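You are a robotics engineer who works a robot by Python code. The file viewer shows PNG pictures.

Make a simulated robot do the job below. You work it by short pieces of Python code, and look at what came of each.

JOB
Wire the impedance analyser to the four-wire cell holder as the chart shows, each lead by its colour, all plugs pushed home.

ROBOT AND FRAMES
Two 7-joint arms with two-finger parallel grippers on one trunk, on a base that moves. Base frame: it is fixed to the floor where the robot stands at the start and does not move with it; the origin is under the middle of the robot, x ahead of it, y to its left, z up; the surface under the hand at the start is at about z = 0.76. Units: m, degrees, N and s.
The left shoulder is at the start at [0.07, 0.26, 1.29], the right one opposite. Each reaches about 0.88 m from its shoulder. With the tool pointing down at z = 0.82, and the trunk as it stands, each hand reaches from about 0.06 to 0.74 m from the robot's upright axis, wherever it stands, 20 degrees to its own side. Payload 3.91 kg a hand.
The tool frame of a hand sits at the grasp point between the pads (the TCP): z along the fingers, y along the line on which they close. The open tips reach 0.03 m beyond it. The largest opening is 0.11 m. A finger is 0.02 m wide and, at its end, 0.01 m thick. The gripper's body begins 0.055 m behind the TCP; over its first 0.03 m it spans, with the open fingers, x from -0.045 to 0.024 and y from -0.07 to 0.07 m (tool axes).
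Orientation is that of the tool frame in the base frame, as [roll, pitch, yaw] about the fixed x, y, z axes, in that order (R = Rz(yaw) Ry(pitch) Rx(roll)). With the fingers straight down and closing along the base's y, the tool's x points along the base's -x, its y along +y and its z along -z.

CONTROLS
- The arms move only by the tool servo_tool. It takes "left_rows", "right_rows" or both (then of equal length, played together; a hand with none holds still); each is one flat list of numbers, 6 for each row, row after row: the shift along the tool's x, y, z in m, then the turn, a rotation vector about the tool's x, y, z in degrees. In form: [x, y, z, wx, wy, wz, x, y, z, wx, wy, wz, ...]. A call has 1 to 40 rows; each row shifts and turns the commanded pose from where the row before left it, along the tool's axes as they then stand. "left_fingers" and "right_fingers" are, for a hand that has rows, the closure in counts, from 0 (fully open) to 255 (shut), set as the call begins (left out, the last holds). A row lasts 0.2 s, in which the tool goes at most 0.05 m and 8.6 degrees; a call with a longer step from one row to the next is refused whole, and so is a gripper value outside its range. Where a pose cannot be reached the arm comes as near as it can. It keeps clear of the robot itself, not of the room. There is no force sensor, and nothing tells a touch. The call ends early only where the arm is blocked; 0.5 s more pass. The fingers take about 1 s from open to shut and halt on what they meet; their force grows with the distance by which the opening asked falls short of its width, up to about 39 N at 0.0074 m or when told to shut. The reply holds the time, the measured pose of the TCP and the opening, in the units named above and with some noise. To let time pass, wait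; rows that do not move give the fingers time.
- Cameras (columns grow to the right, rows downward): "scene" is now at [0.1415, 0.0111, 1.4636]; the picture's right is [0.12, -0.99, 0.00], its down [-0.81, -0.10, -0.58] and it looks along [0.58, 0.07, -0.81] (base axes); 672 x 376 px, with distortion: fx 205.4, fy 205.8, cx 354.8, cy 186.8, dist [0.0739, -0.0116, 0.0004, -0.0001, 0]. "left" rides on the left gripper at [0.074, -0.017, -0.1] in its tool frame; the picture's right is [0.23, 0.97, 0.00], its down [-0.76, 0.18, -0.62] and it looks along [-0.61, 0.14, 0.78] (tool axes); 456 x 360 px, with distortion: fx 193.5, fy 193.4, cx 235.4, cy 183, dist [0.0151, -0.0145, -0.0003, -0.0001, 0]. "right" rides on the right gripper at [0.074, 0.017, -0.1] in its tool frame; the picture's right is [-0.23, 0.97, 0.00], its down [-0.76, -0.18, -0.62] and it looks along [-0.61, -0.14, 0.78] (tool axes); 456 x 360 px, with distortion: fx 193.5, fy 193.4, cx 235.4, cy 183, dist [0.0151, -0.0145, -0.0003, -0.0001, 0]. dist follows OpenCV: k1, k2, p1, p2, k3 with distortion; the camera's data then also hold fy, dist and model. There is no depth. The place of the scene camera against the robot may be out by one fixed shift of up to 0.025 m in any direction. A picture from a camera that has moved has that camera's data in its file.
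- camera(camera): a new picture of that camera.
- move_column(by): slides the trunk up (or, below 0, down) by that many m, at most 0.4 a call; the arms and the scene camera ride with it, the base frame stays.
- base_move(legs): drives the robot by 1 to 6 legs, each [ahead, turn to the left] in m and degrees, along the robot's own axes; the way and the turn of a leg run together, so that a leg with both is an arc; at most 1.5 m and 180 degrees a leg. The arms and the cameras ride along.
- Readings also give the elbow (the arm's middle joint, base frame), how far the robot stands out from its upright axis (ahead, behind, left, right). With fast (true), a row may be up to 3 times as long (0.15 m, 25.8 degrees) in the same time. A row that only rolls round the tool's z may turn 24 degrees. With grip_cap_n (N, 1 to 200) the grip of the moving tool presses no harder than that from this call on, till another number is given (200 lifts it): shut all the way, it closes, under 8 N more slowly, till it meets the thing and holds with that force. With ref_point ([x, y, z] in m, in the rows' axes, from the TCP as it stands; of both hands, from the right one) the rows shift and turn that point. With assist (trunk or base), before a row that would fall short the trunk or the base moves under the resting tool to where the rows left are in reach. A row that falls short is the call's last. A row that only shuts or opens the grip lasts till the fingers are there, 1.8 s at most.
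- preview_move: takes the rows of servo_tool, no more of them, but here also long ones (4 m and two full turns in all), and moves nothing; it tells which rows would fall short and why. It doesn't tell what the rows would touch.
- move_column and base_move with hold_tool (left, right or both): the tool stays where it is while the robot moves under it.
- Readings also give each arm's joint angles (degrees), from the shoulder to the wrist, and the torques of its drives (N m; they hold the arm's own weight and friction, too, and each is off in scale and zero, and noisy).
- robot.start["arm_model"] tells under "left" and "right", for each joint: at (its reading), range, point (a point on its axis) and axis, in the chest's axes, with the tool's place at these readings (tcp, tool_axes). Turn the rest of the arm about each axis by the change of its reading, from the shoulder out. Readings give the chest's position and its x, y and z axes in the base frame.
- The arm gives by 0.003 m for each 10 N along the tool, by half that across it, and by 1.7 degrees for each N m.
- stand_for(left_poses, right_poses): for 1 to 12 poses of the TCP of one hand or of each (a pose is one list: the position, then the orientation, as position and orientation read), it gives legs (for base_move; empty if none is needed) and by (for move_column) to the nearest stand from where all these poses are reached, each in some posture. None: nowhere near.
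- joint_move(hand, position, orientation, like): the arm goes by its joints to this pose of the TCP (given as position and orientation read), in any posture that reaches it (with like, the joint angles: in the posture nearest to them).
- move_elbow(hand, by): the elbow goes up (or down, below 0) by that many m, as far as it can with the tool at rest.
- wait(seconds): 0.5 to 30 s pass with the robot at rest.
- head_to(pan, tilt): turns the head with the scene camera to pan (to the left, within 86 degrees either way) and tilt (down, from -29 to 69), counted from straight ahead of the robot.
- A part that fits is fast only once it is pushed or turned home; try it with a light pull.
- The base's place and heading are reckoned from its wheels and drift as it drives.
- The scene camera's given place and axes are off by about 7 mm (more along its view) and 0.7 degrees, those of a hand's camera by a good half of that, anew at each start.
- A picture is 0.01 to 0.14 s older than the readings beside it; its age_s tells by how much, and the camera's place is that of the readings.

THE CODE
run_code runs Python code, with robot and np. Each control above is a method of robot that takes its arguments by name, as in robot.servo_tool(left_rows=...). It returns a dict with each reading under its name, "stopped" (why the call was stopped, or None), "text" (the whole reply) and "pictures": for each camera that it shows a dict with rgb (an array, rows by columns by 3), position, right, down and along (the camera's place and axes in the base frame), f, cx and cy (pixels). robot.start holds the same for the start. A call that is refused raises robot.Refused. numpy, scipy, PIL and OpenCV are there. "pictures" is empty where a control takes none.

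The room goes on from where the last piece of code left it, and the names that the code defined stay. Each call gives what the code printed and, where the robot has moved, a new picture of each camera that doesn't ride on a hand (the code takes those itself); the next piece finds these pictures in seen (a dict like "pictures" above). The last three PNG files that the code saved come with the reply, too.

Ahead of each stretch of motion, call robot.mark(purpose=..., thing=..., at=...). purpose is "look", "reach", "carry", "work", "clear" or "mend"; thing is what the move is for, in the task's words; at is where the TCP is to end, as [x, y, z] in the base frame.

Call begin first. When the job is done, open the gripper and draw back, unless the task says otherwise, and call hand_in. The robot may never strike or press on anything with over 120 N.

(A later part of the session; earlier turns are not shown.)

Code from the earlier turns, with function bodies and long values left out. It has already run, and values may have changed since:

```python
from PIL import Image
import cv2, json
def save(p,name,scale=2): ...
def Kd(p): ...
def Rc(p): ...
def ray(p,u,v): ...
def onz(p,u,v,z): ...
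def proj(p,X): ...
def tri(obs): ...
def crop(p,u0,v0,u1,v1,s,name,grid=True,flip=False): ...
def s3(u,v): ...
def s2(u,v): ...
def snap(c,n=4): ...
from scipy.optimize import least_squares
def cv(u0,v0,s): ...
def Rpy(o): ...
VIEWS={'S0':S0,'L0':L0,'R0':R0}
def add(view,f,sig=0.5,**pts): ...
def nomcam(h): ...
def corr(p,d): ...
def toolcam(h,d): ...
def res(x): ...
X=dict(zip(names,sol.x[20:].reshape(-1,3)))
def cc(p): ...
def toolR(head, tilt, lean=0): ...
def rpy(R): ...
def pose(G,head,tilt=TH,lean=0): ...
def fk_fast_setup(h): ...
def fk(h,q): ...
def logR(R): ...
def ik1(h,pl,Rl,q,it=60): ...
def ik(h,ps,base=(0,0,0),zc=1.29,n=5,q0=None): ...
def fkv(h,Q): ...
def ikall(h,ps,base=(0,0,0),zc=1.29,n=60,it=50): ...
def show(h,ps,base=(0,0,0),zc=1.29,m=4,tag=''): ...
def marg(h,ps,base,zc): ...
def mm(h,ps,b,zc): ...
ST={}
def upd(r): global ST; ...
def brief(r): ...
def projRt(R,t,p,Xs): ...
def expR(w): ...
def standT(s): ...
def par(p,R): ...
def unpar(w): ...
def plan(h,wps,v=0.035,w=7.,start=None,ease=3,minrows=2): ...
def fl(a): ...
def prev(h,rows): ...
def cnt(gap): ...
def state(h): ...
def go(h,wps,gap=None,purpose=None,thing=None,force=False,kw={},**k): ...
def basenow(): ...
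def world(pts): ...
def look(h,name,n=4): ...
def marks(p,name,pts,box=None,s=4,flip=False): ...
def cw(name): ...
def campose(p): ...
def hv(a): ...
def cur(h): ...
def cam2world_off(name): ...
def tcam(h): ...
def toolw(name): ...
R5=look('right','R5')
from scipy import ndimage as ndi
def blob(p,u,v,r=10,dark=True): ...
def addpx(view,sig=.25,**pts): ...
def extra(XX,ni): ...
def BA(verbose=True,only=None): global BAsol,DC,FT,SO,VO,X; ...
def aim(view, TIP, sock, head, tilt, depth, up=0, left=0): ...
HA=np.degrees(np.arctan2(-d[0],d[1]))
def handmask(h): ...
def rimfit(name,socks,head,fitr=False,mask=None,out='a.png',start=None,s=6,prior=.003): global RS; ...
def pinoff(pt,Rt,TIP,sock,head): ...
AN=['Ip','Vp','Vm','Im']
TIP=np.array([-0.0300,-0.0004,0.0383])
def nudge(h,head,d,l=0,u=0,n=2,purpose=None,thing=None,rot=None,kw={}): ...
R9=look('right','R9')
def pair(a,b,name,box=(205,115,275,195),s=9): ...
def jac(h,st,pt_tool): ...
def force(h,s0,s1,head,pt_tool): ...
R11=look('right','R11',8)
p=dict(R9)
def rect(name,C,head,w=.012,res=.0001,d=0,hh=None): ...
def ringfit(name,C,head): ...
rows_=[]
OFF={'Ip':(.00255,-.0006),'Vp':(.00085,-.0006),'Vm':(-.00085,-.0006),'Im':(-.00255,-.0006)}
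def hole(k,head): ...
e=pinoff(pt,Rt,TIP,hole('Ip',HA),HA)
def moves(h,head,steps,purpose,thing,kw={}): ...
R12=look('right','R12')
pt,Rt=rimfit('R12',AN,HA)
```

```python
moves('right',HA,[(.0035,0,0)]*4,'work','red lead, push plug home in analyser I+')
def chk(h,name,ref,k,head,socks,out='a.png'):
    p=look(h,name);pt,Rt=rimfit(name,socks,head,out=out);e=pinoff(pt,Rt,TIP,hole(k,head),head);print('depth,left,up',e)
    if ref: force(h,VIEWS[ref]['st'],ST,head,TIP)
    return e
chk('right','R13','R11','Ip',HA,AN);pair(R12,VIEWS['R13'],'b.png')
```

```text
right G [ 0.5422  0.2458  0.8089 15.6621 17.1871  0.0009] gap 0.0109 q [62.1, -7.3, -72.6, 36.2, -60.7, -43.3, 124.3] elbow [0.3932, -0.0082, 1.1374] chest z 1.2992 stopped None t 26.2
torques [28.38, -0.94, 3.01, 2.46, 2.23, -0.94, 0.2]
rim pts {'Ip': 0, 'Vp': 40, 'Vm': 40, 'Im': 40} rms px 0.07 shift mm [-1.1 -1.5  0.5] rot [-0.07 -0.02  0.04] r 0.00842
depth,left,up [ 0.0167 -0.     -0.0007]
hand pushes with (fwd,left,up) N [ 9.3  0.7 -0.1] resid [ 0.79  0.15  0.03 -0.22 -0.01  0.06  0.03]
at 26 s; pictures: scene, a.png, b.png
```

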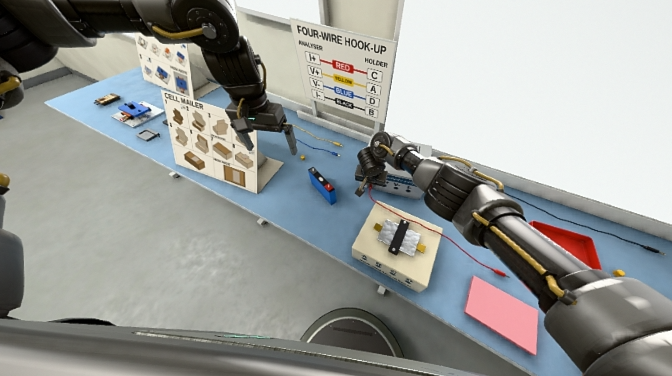

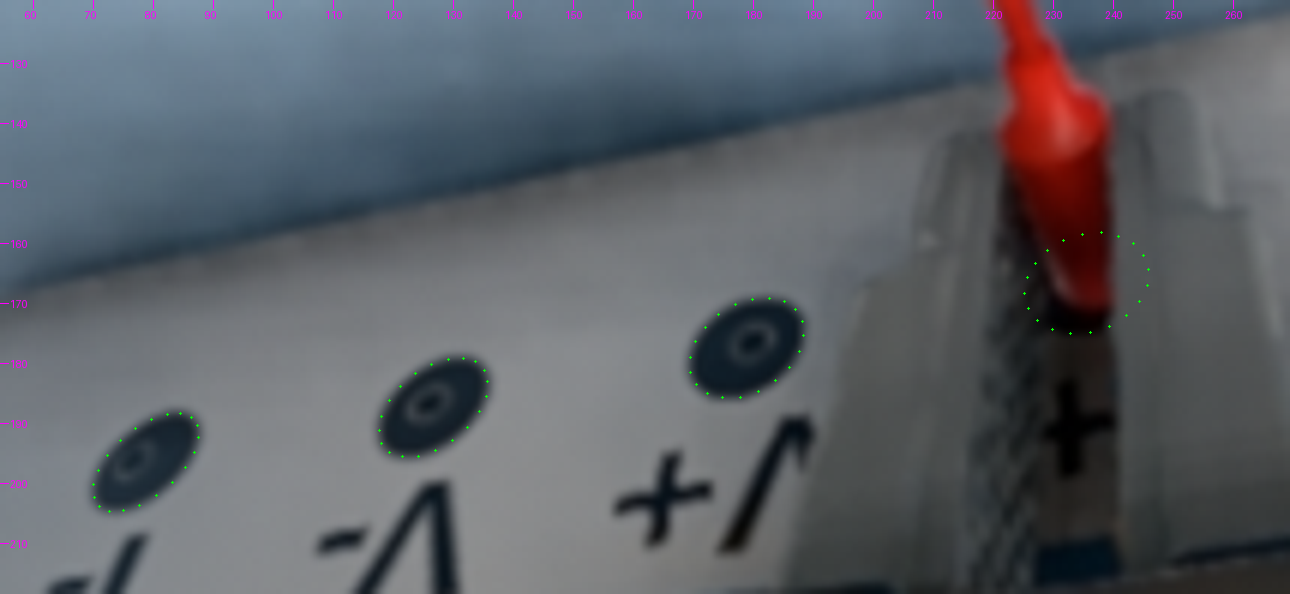

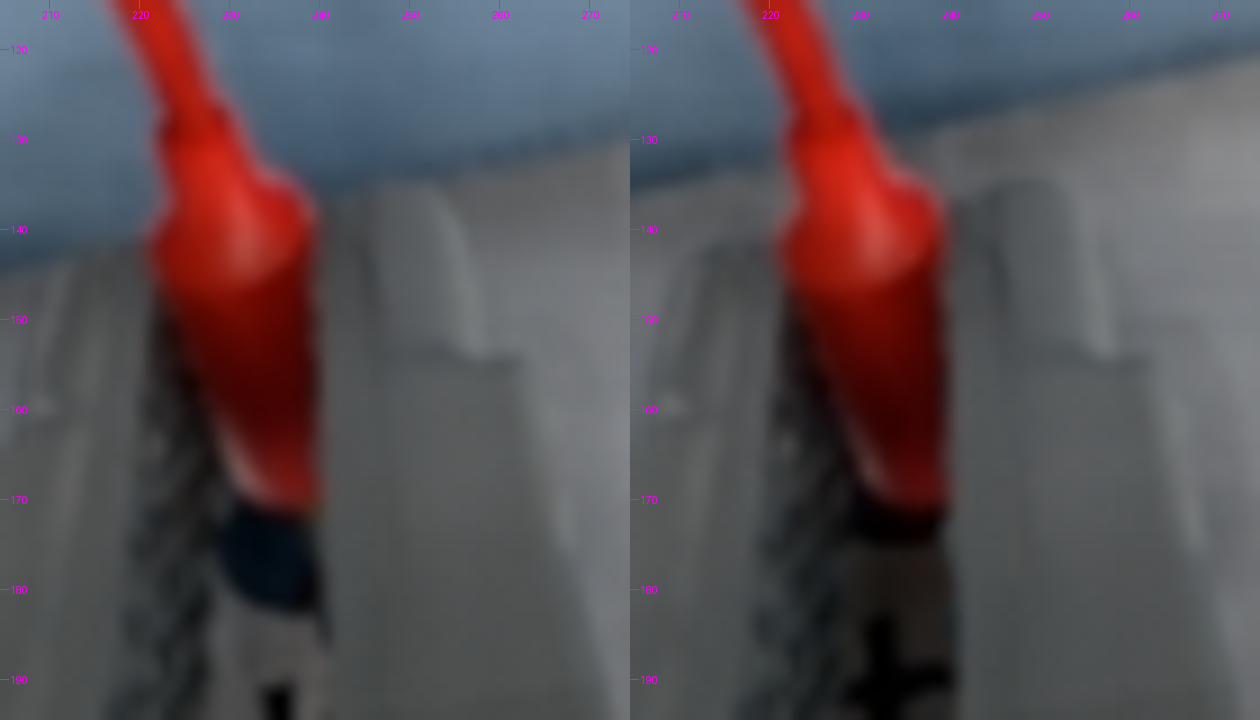

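```python
moves('right',HA,[(.0025,0,0)]*2,'work','red lead, push plug home in analyser I+')
chk('right','R14','R11','Ip',HA,AN);pair(VIEWS['R13'],VIEWS['R14'],'b.png')
```

```text
right G [ 0.5422  0.2451  0.8102 15.7804 16.8934 -0.171 ] gap 0.0109 q [62.4, -8.1, -72.4, 33.8, -60.0, -42.3, 122.7] elbow [0.3911, -0.003, 1.1366] chest z 1.3006 stopped None t 26.9
torques [33.23, 0.09, 2.98, 2.36, 4.17, -1.64, 0.23]
rim pts {'Ip': 1, 'Vp': 40, 'Vm': 40, 'Im': 40} rms px 0.07 shift mm [ 0.  -0.7 -0.8] rot [-0.02  0.    0.01] r 0.00843
depth,left,up [ 0.0177 -0.     -0.0009]
hand pushes with (fwd,left,up) N [17.8  2.2  0.8] resid [ 0.78 -0.5  -0.39 -0.3   0.01  0.06  0.11]
at 27 s; pictures: scene, a.png, b.png
```

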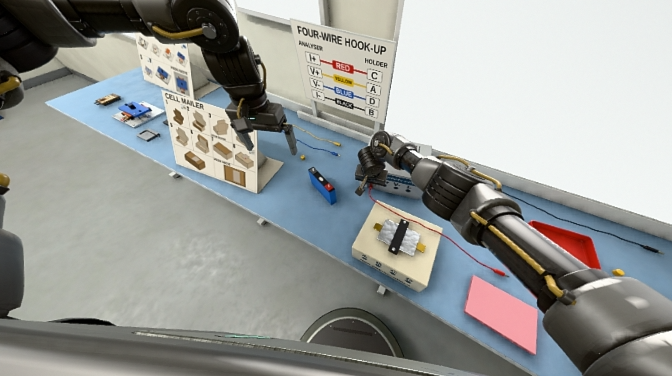

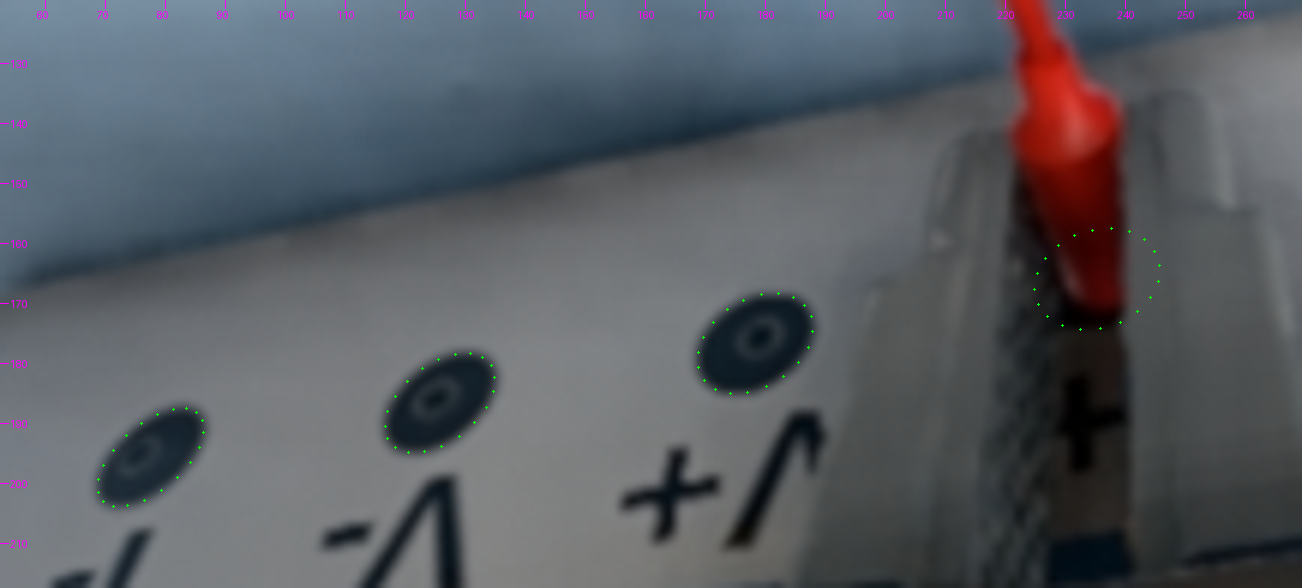

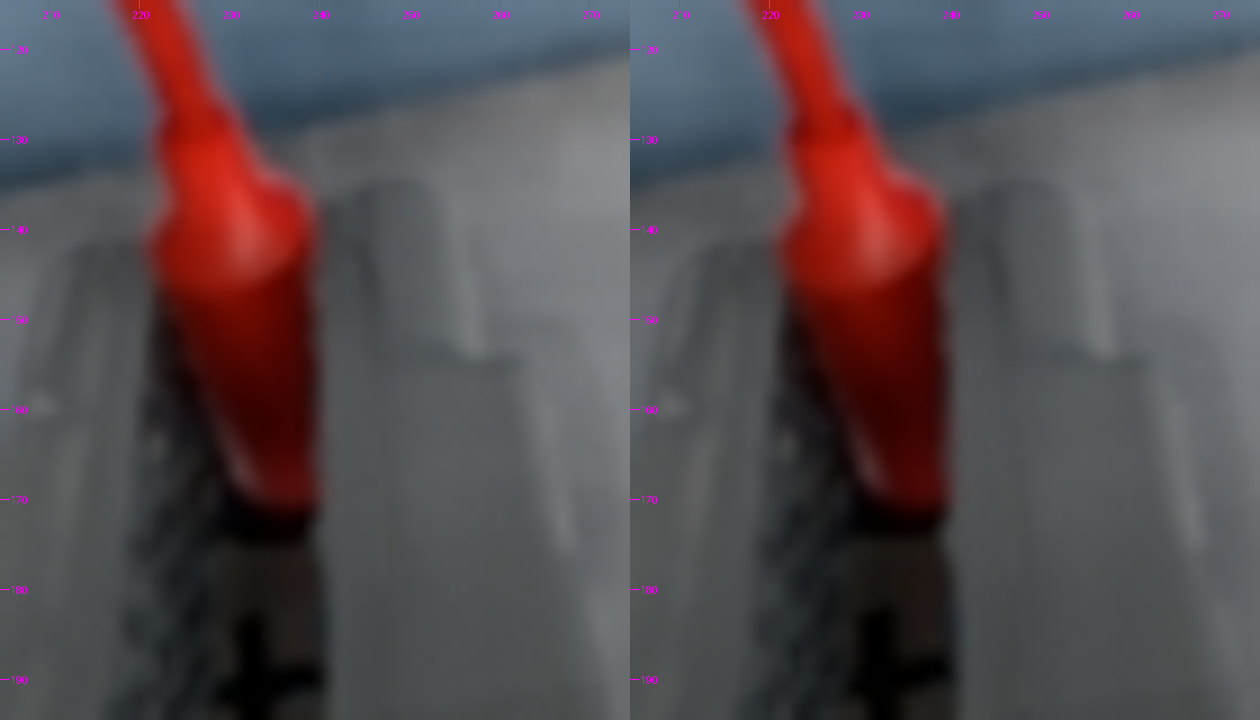

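```python
moves('right',HA,[(-.0035,0,0)]*3,'work','red lead, light pull on plug in analyser I+')
chk('right','R15','R11','Ip',HA,AN);pair(VIEWS['R14'],VIEWS['R15'],'b.png')
```

```text
right G [ 0.5423  0.2446  0.8088 15.646  17.6711 -0.0099] gap 0.0109 q [61.7, -6.6, -72.5, 38.2, -60.8, -44.2, 125.2] elbow [0.3984, -0.0102, 1.1295] chest z 1.2997 stopped None t 27.8
torques [23.92, -3.45, 2.79, 3.77, 0.01, -0.26, 0.24]
rim pts {'Ip': 0, 'Vp': 40, 'Vm': 40, 'Im': 40} rms px 0.05 shift mm [-0.1 -0.1  0.2] rot [-0.02 -0.01  0.01] r 0.00844
depth,left,up [ 0.0178 -0.0001 -0.0008]
hand pushes with (fwd,left,up) N [-2.9 -1.8  4.1] resid [-0.06  0.34 -0.09  0.15 -0.    0.   -0.  ]
at 28 s; pictures: scene, a.png, b.png
```

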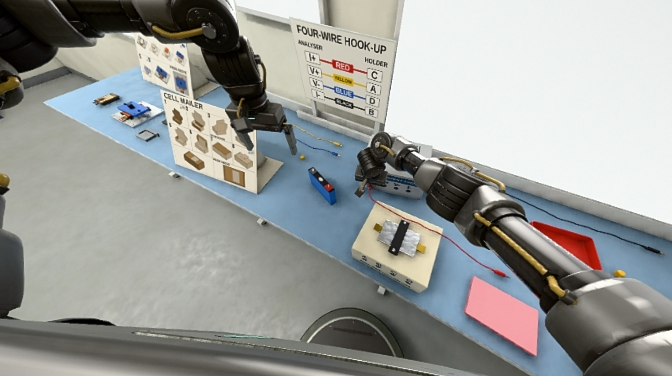

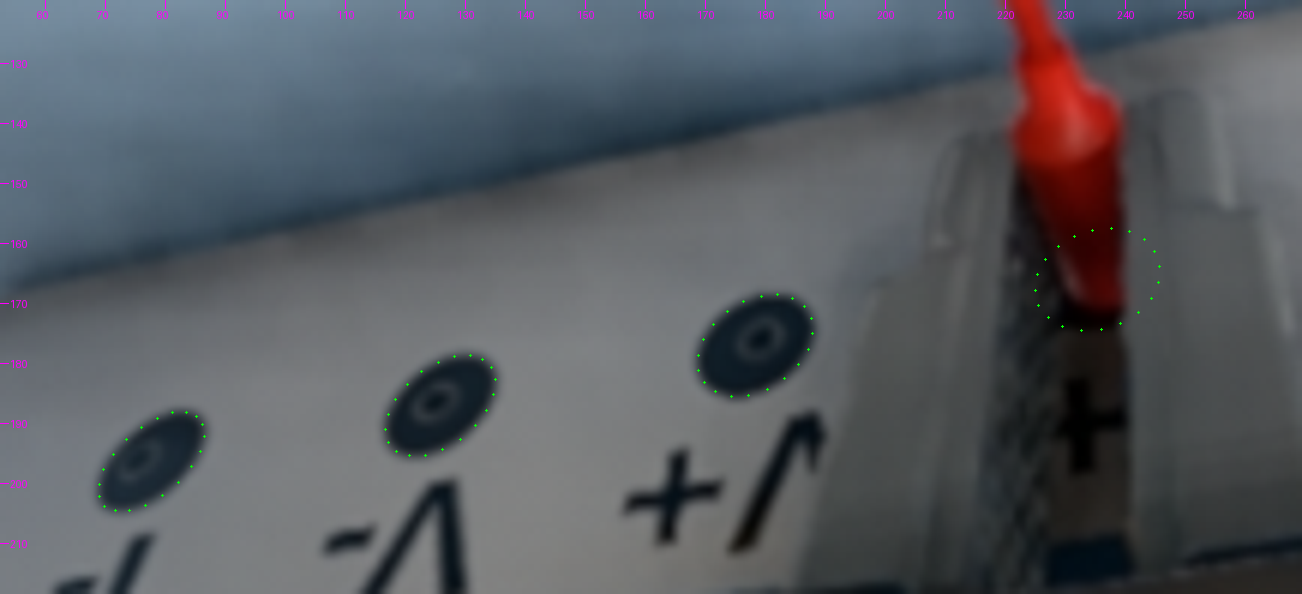

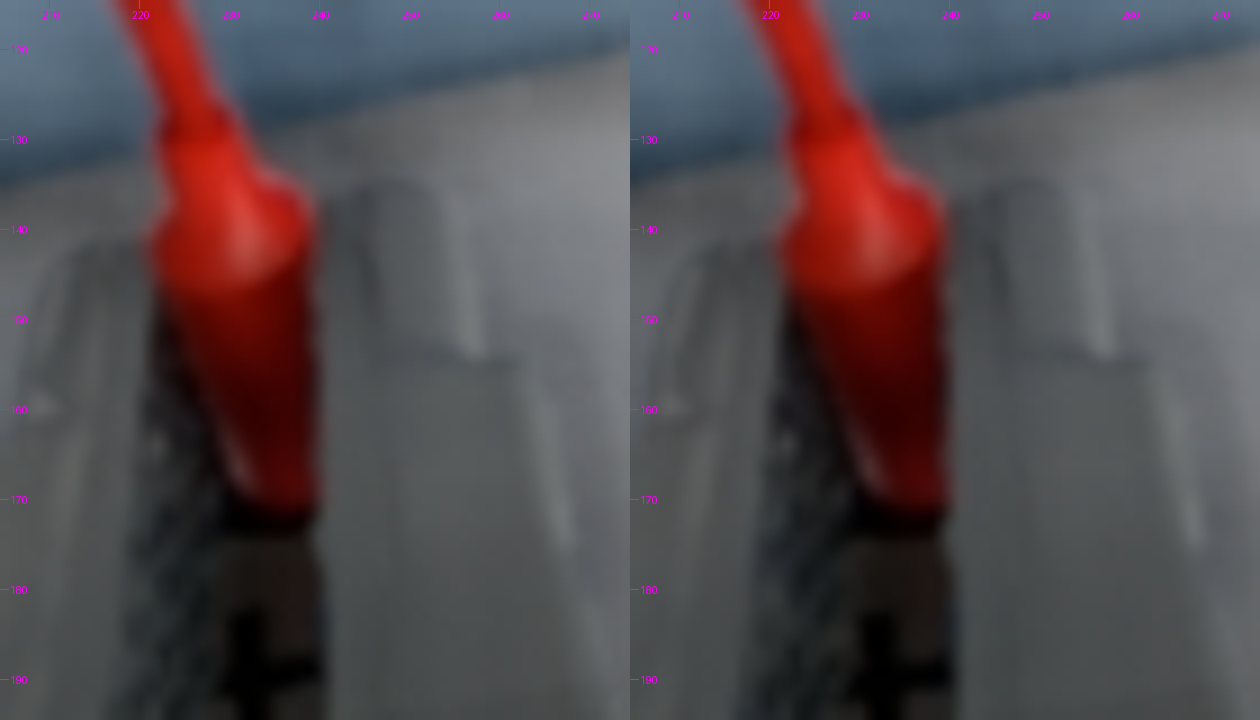

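```python
p,R=cur('right');robot.mark(purpose='clear',thing='red lead, plug in analyser I+',at=fl(p+[0,0,.1]))
r=upd(robot.servo_tool(right_rows=[0]*6,right_fingers=cnt(0.032)));state('right')
R16=look('right','R16')
r=upd(robot.move_column(by=0.10));state('right')
S3=look('scene','S3');R17=look('right','R17')
crop(R16,170,90,310,210,7,'a.png');crop(R17,0,0,456,260,3,'b.png');crop(S3,400,200,540,320,9,'c.png')
```

```text
right G [ 0.5404  0.2433  0.8097 15.0823 17.694   0.0109] gap 0.0319 q [61.6, -6.6, -72.3, 38.3, -61.1, -44.6, 125.8] elbow [0.3984, -0.0102, 1.1295] chest z 1.3018 stopped None t 28.9
right G [ 0.5394  0.246   0.9086 15.1201 17.6053  0.0679] gap 0.0319 q [61.7, -6.5, -72.3, 38.5, -61.3, -44.5, 126.1] elbow [0.3943, -0.0111, 1.2348] chest z 1.4007 stopped None t 30.8
at 31 s; pictures: scene, a.png, b.png, c.png
```

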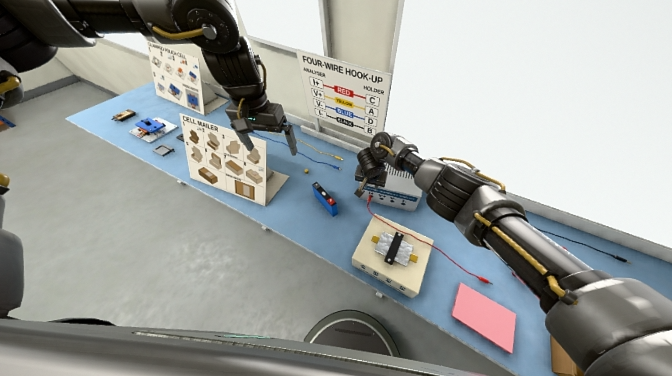

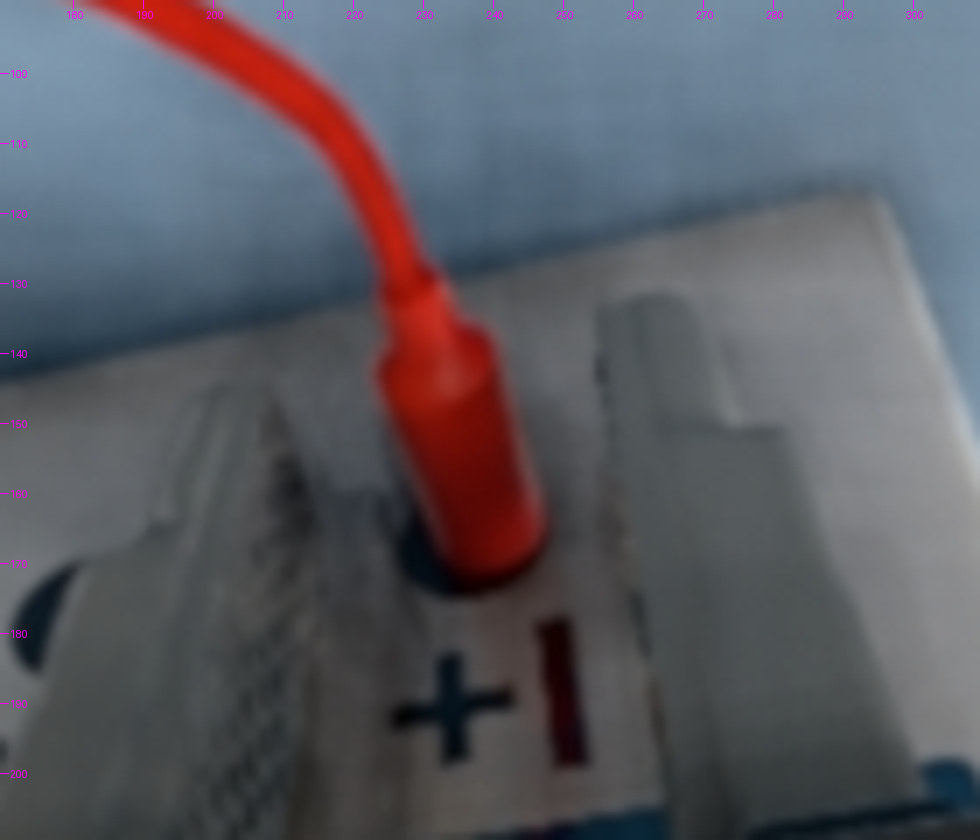

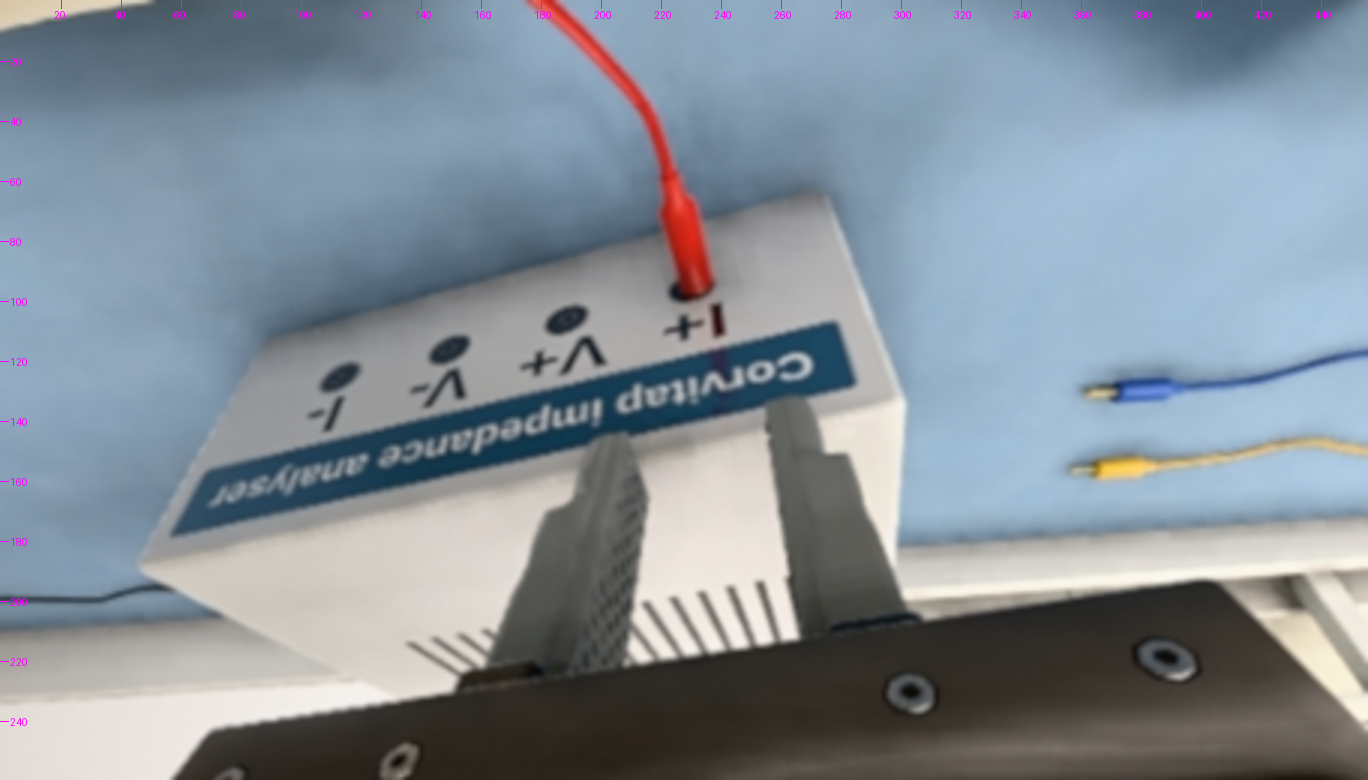

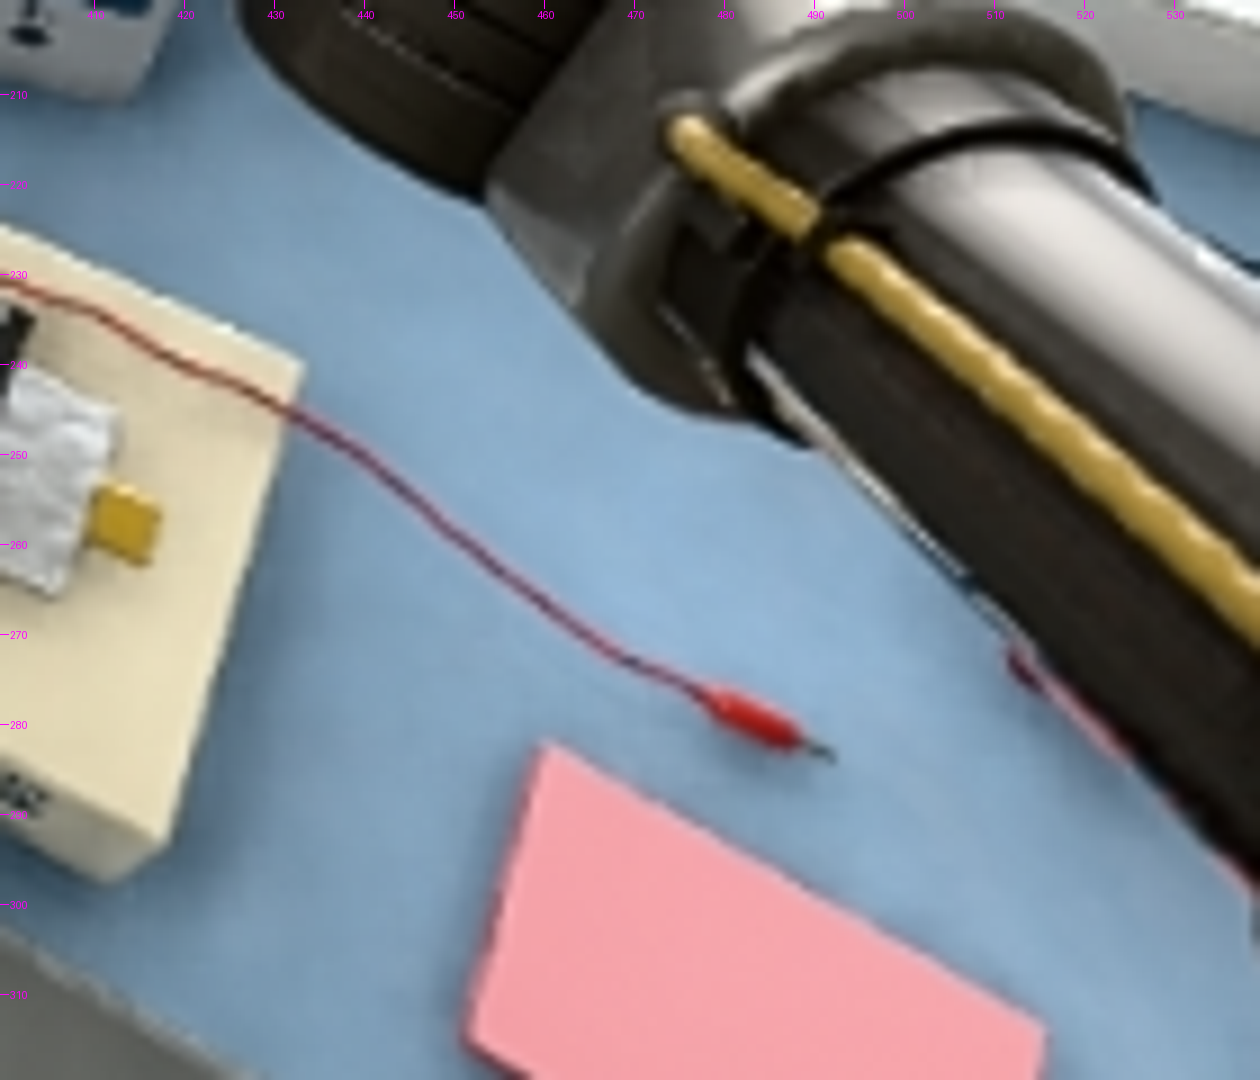

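```python
ZP=0.767
def plugfrom(name,f,rear,tip,z=None):
    q=cw(name);z=z or ZP;a=onz(q,*f(*rear),z);b=onz(q,*f(*tip),z);d=b-a;hd=np.degrees(np.arctan2(d[1],d[0]));print('rear',a,'tip',b,'len',np.linalg.norm(d).round(4),'heading',hd.round(1));return a,b,hd
a,b_,hd=plugfrom('S3',cv(400,200,9),(712,703),(828,753))
G=a+.010*hv(hd);b,z=basenow()
wps=[[.50,.12,.92,-10,20],[.47,-.10,.905,-60,22],[G[0],G[1]+.005,.845,hd,22],[G[0],G[1],.81,hd,22]]
rows,Q=plan('right',wps,v=.04,w=7.5);print(len(rows),prev('right',rows))
rows,Q=plan('right',wps+[[G[0],G[1],.77,hd,22]],v=.04,w=7.5);print(len(rows),prev('right',rows))
show('right',pose([G[0],G[1],.81],hd,22),b,z,m=6)
```

```text
rear [ 0.4821 -0.2437  0.767 ] tip [ 0.4876 -0.2847  0.767 ] len 0.0414 heading -82.3
18 every row is in reach
19 every row is in reach
 right (-0.0491, -0.0095, np.float64(24.809555568765855)) 1.4007 42
     [  2  16   9  88 -49 -98 146] [ 0.21 -0.3   1.04]
     [   8   13   17   80  -84 -102  171] [ 0.24 -0.27  1.04]
     [  1  23 -18  90  33 -98  90] [ 0.22 -0.33  1.05]
     [ 28 -19  52  83  75 -36 345] [ 0.25 -0.05  1.09]
     [ 50  44 -91  82 -76 -37 239] [ 0.43 -0.34  1.21]
     [  75   31 -147   88  -48  -16  260] [ 0.49 -0.25  1.29]
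at 31 s; pictures: scene
```

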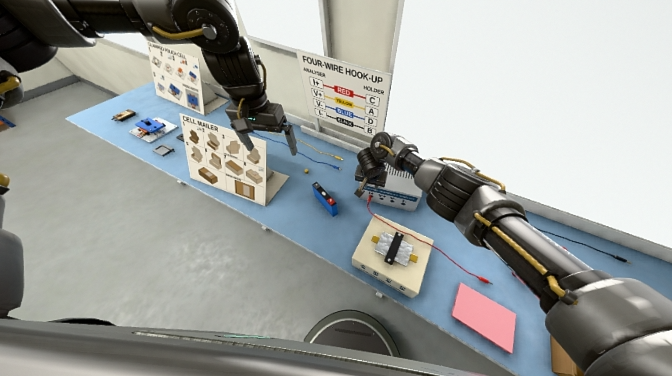

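```python
wps[-1][2]=.802
go('right',wps,purpose='reach',thing='red lead, other plug',v=.04,w=7.5)
R18=look('right','R18');crop(R18,170,70,310,200,9,'a.png')
```

```text
18 rows
right G [  0.4854  -0.2554   0.8054 -82.0143  21.9589  -0.0936] gap 0.0319 q [-0.2, 20.9, -7.8, 90.1, 6.1, -96.2, 107.5] elbow [0.2062, -0.3231, 1.0451] chest z 1.3992 stopped None t 36.1
at 36 s; pictures: scene, a.png
```

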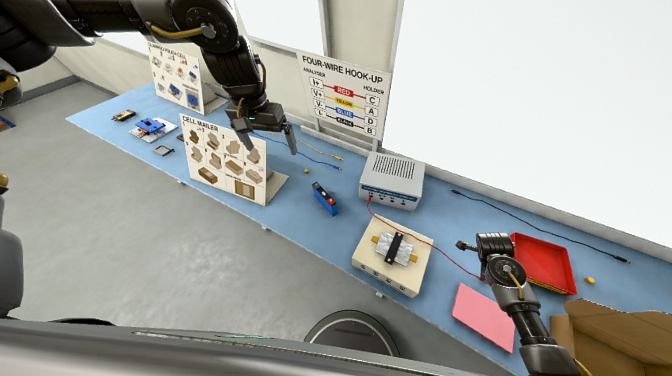

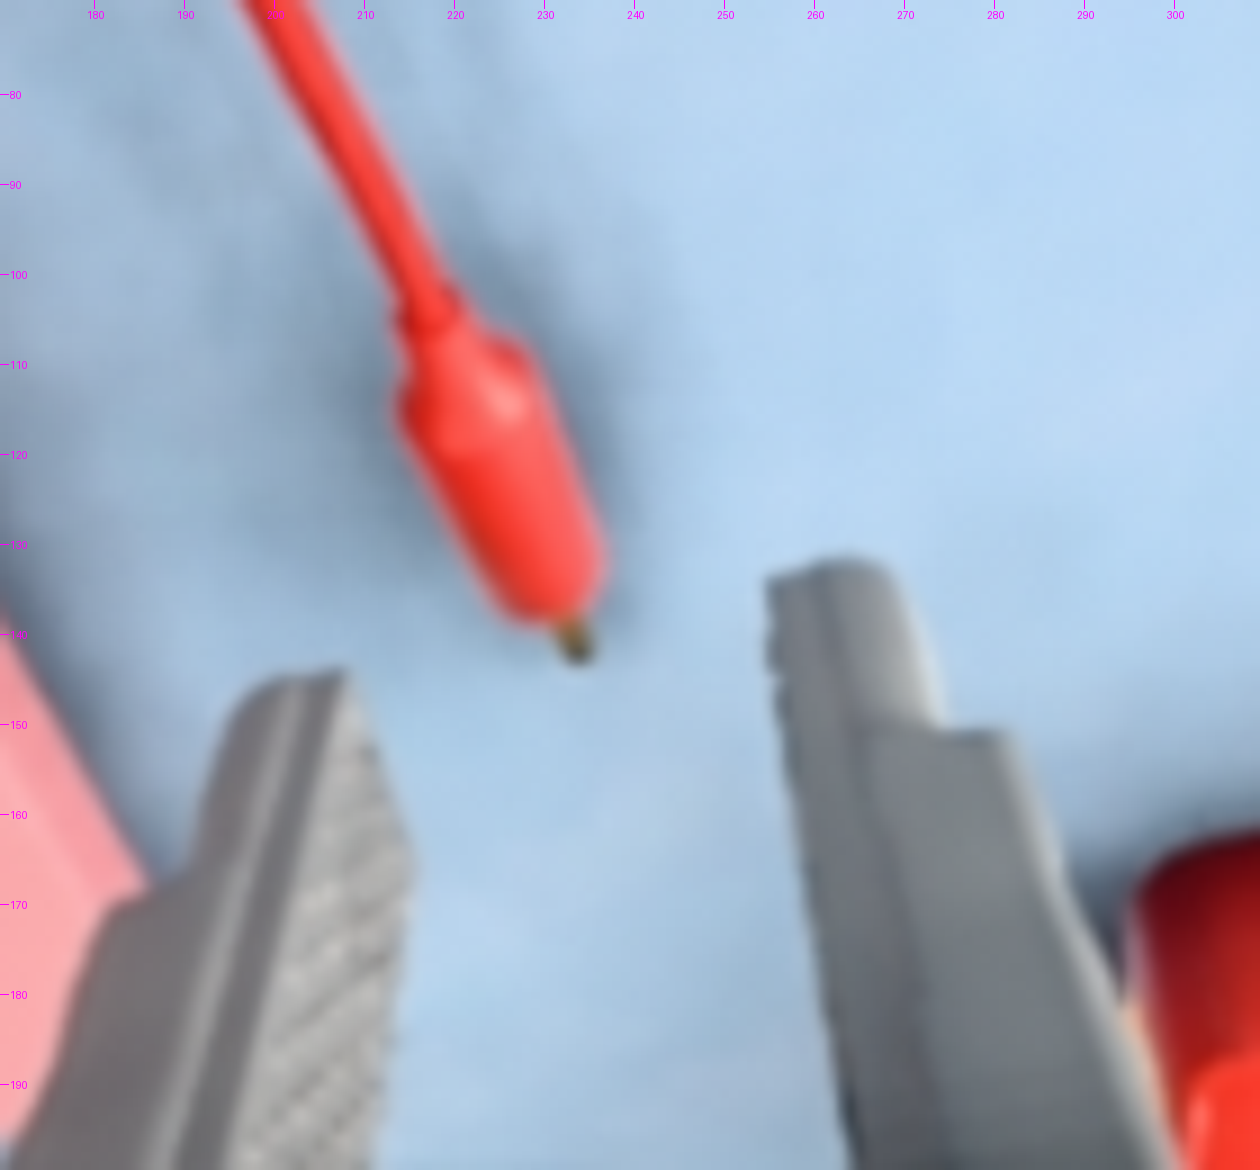

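```python
f=cv(170,70,9)
a,b_,hd=plugfrom('R18',f,(465,378),(577,645));plugfrom('R18',f,(427,305),(465,378))
plugfrom('R3',f,(537,420),(636,747));plugfrom('R3',f,(501,311),(537,420))
S4=look('scene','S4');crop(S4,440,240,510,300,14,'a.png')
# silhouette model of a plug: (start, end, radius) along the axis, from the rear face
PM=dict(rel=(-.0103,0,.0033),body=(0,.0270,.0062),pin=(.027,.0424,.0022))
def plugdraw(name,rear,head,pitch,out,box=(190,90,280,190),s=11,q=None):
    from PIL import ImageDraw
    p=VIEWS[name];q=q or cw(name);crop(p,*box,s,out);im=Image.open(out);d=ImageDraw.Draw(im)
    ax=hv(head)*np.cos(np.radians(pitch))+np.array([0,0,np.sin(np.radians(pitch))]);l=hv(head+90);u=np.cross(ax,l);an=np.linspace(0,2*np.pi,40);circ=np.outer(np.cos(an),l)+np.outer(np.sin(an),u)
    for k,(s0,s1,r) in PM.items():
        pts=[rear+ax*t+circ*r for t in(s0,s1)]+([rear+ax*(s1+r*.7)+circ*r*.7,rear+ax*(s1+r)+circ*0] if k=='pin' else [])
        uv=(projRt(Rc(q),q['position'],p,np.concatenate(pts))-box[:2]+.5)*s;hull=cv2.convexHull(uv.astype(np.float32))[:,0];d.line([tuple(x) for x in hull]+[tuple(hull[0])],fill=(0,255,0))
    im.save(out)
a3,_,h3=plugfrom('R3',f,(537,420),(636,747));plugdraw('R3',a3,h3,0,'b.png');plugdraw('R18',a,hd,0,'c.png')
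```

```text
rear [ 0.4787 -0.2501  0.767 ] tip [ 0.4855 -0.2853  0.767 ] len 0.0358 heading -79.1
rear [ 0.4766 -0.2424  0.767 ] tip [ 0.4787 -0.2501  0.767 ] len 0.008 heading -74.9
rear [ 0.4887 -0.1902  0.767 ] tip [ 0.4862 -0.1488  0.767 ] len 0.0414 heading 93.5
rear [ 0.4896 -0.2007  0.767 ] tip [ 0.4887 -0.1902  0.767 ] len 0.0106 heading 94.7
rear [ 0.4887 -0.1902  0.767 ] tip [ 0.4862 -0.1488  0.767 ] len 0.0414 heading 93.5
at 36 s; pictures: a.png, b.png, c.png
```

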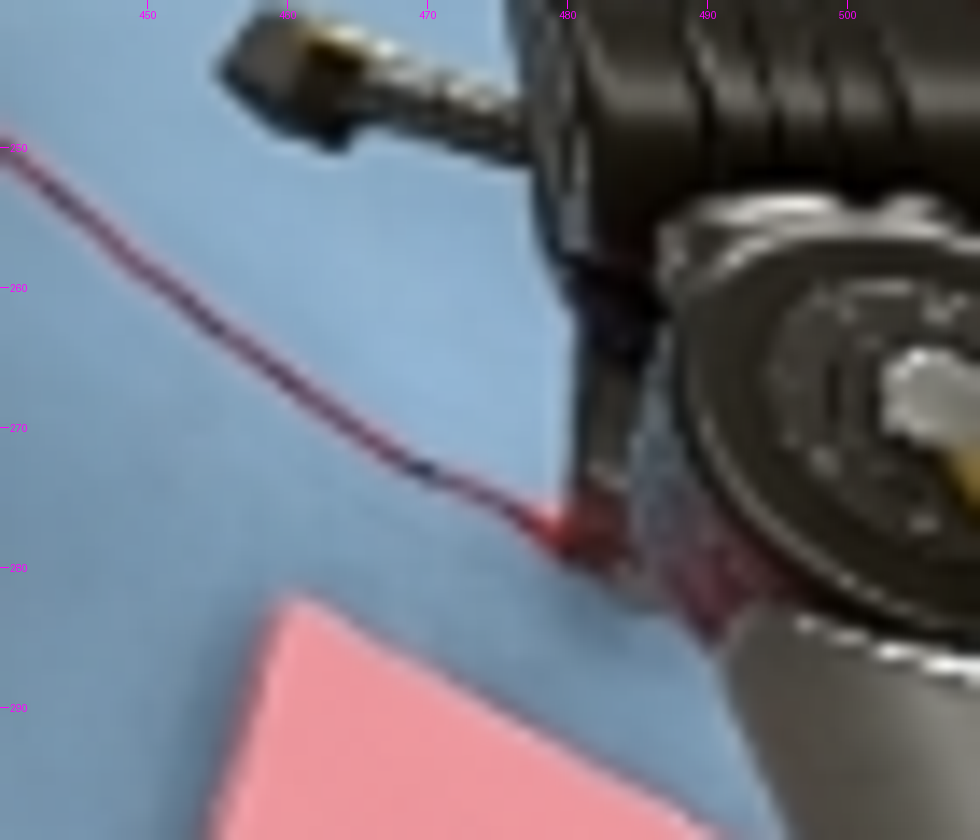

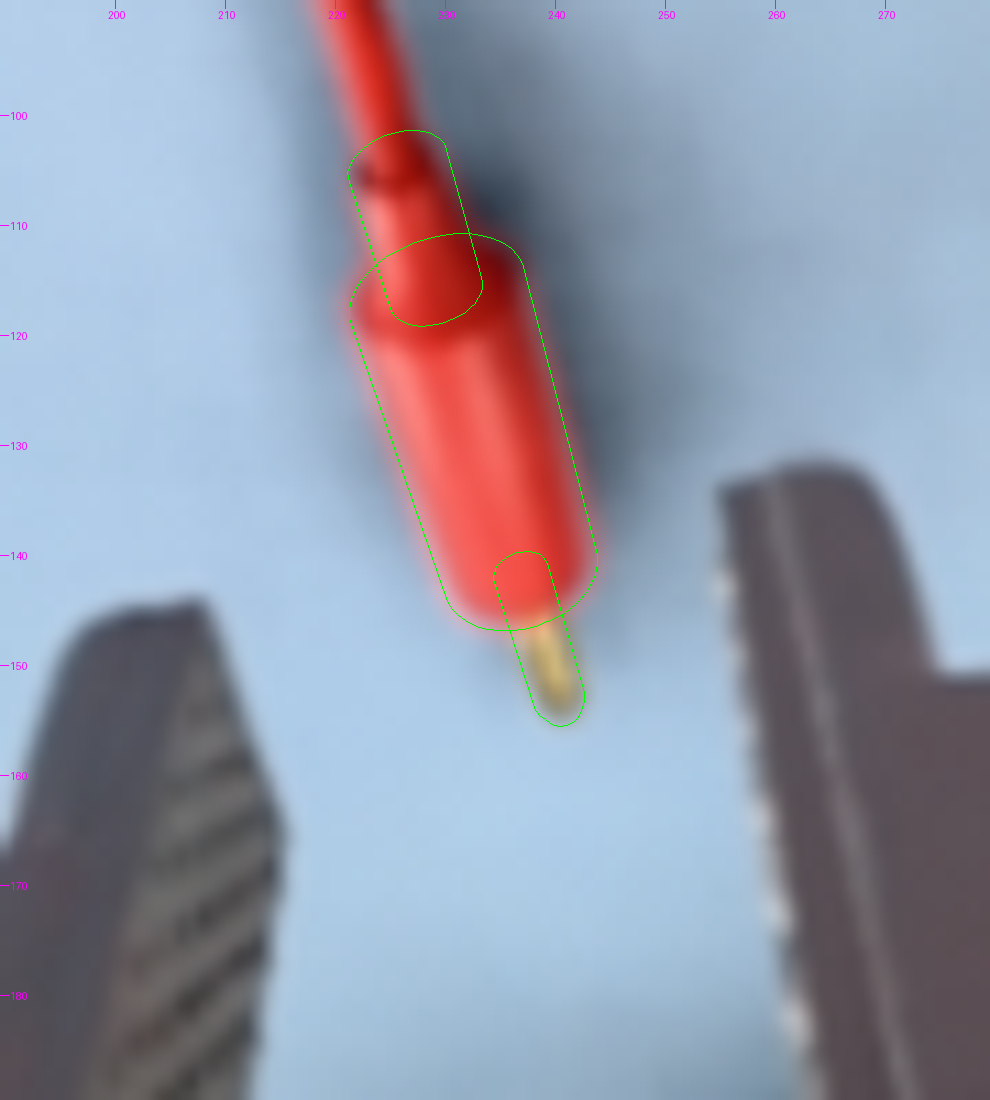

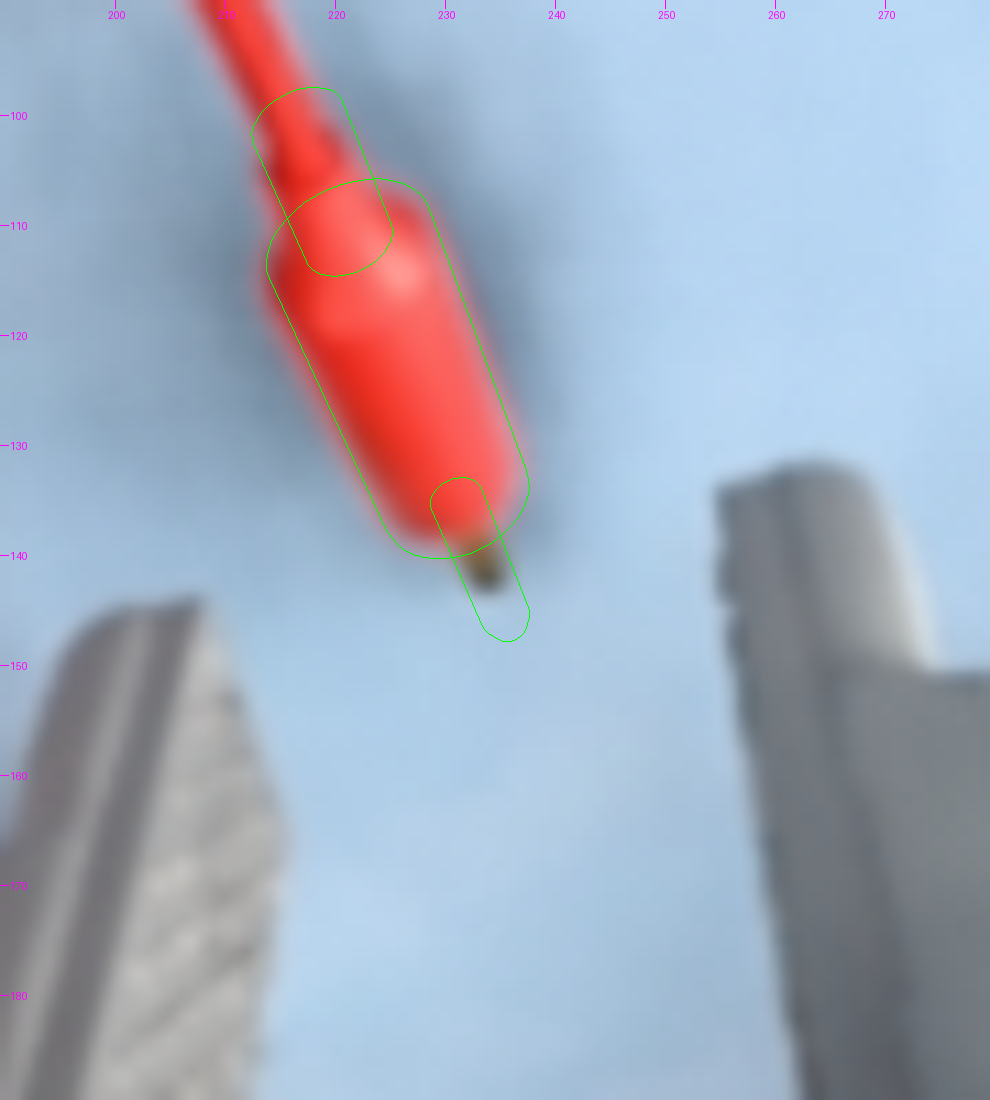

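```python
ZTAB=0.7608;LT=0.0415;LB=0.0265;LR=0.0104;RB=0.0062
def plugfit(name,f,rel,rear,tip,out=None,q=None,box=(190,90,280,190),flat=False):
    p=VIEWS[name];q=q or cw(name);uv=np.array([f(*rel),f(*rear),f(*tip)]);a=onz(q,*uv[1],ZP);b=onz(q,*uv[2],ZP);h0=np.degrees(np.arctan2(*(b-a)[[1,0]]))
    def geo(x):
        ph=np.radians(x[3]);ax=hv(x[2])*np.cos(ph)+np.array([0,0,np.sin(ph)])
        z=ZTAB+max(RB*np.cos(ph),RB*np.cos(ph)-LB*np.sin(ph),.0022-LT*np.sin(ph));r=np.array([x[0],x[1],z]);return r,ax
    def res(x):
        r,ax=geo(x);return np.r_[(projRt(Rc(q),q['position'],p,np.array([r-LR*ax,r,r+LT*ax]))-uv).ravel(),x[3]*(10 if flat else 0)]
    s=least_squares(res,[a[0],a[1],h0,-1.],x_scale=[.001,.001,1,1]);r,ax=geo(s.x);print('rear',r,'heading',s.x[2].round(1),'pitch',s.x[3].round(1),'res',s.fun[:6].round(1))
    if out: plugdraw(name,r,s.x[2],s.x[3],out,q=q,box=box)
    return r,ax,s.x[2],s.x[3]
PM=dict(rel=(-LR,0,.0030),body=(0,LB,RB),pin=(LB,LT,.0021))
for n,ff,pts in [('R3',cv(170,70,9),[(501,311),(537,420),(636,747)]),('R4',cv(170,90,9),[(505,349),(542,445),(647,768)])]:
    r_,ax,hd,ph=plugfit(n,ff,*pts)
p_,R_=toolw('R4');print('first TIP by this method',R_.T@(r_+LT*ax-p_))
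r_,ax,hd,ph=plugfit('R18',cv(170,70,9),(427,305),(465,378),(577,645),out='a.png')
```

```text
rear [ 0.4888 -0.1903  0.767 ] heading 93.7 pitch 0.1 res [ 0.1  0.1 -0.2 -0.1  0.   0. ]
rear [ 0.4887 -0.1906  0.767 ] heading 93.4 pitch 0.2 res [ 0.1 -0.5 -0.1  0.7  0.  -0.1]
first TIP by this method [-0.0285 -0.0006  0.0369]
rear [ 0.4789 -0.2474  0.7712] heading -80.7 pitch -9.4 res [-0.  -0.7 -0.   0.9  0.  -0.2]
at 36 s; pictures: a.png
```

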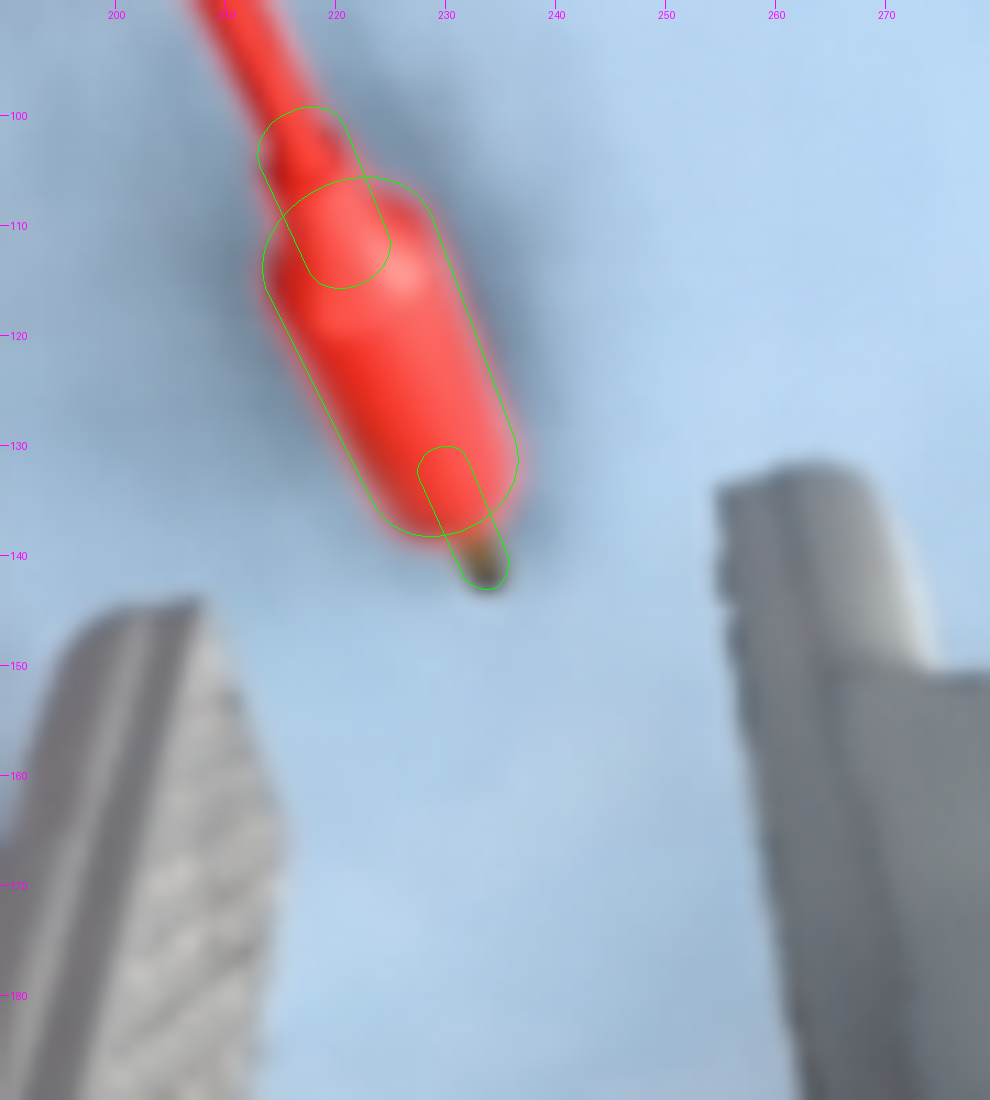

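```python
ZTAB=0.761;LT=0.0418;LB=0.0278;LR=0.0100;RB=0.0060
PM=dict(rel=(-LR,0,.0030),body=(0,LB,RB),pin=(LB,LT,.0021))
def pinoff(pt,Rt,TIP,sock,head):
    e=pt+Rt@TIP+0.002*hv(head)-sock;return np.array([e@hv(head),e@hv(head+90),e[2]])
r_,ax,hd,ph=plugfit('R18',cv(170,70,9),(427,305),(465,378),(577,645))
G=r_+0.0095*hv(hd)
go('right',[[G[0],G[1],.7720,hd,16]],purpose='reach',thing='red lead, other plug',v=.015)
print(ST['right_joint torques'],R18['st']['right_joint torques'],G)
R19=look('right','R19');crop(R19,170,90,310,210,9,'a.png')
```

```text
rear [ 0.4788 -0.247   0.7715] heading -80.8 pitch -9.4 res [ 0.1 -0.5 -0.1  0.7  0.  -0.1]
5 rows
right G [  0.4811  -0.2579   0.7705 -81.0107  15.8758   0.1035] gap 0.0319 q [-1.8, 15.3, 1.7, 85.6, 3.9, -88.0, 100.3] elbow [0.1863, -0.3, 1.0365] chest z 1.3992 stopped None t 37.6
[7.58, 7.0, 0.15, 6.98, 0.29, 0.03, 0.25] [7.74, 7.62, 1.29, 6.71, 0.31, -0.04, 0.25] [ 0.4804 -0.2564  0.7715]
at 38 s; pictures: scene, a.png
```

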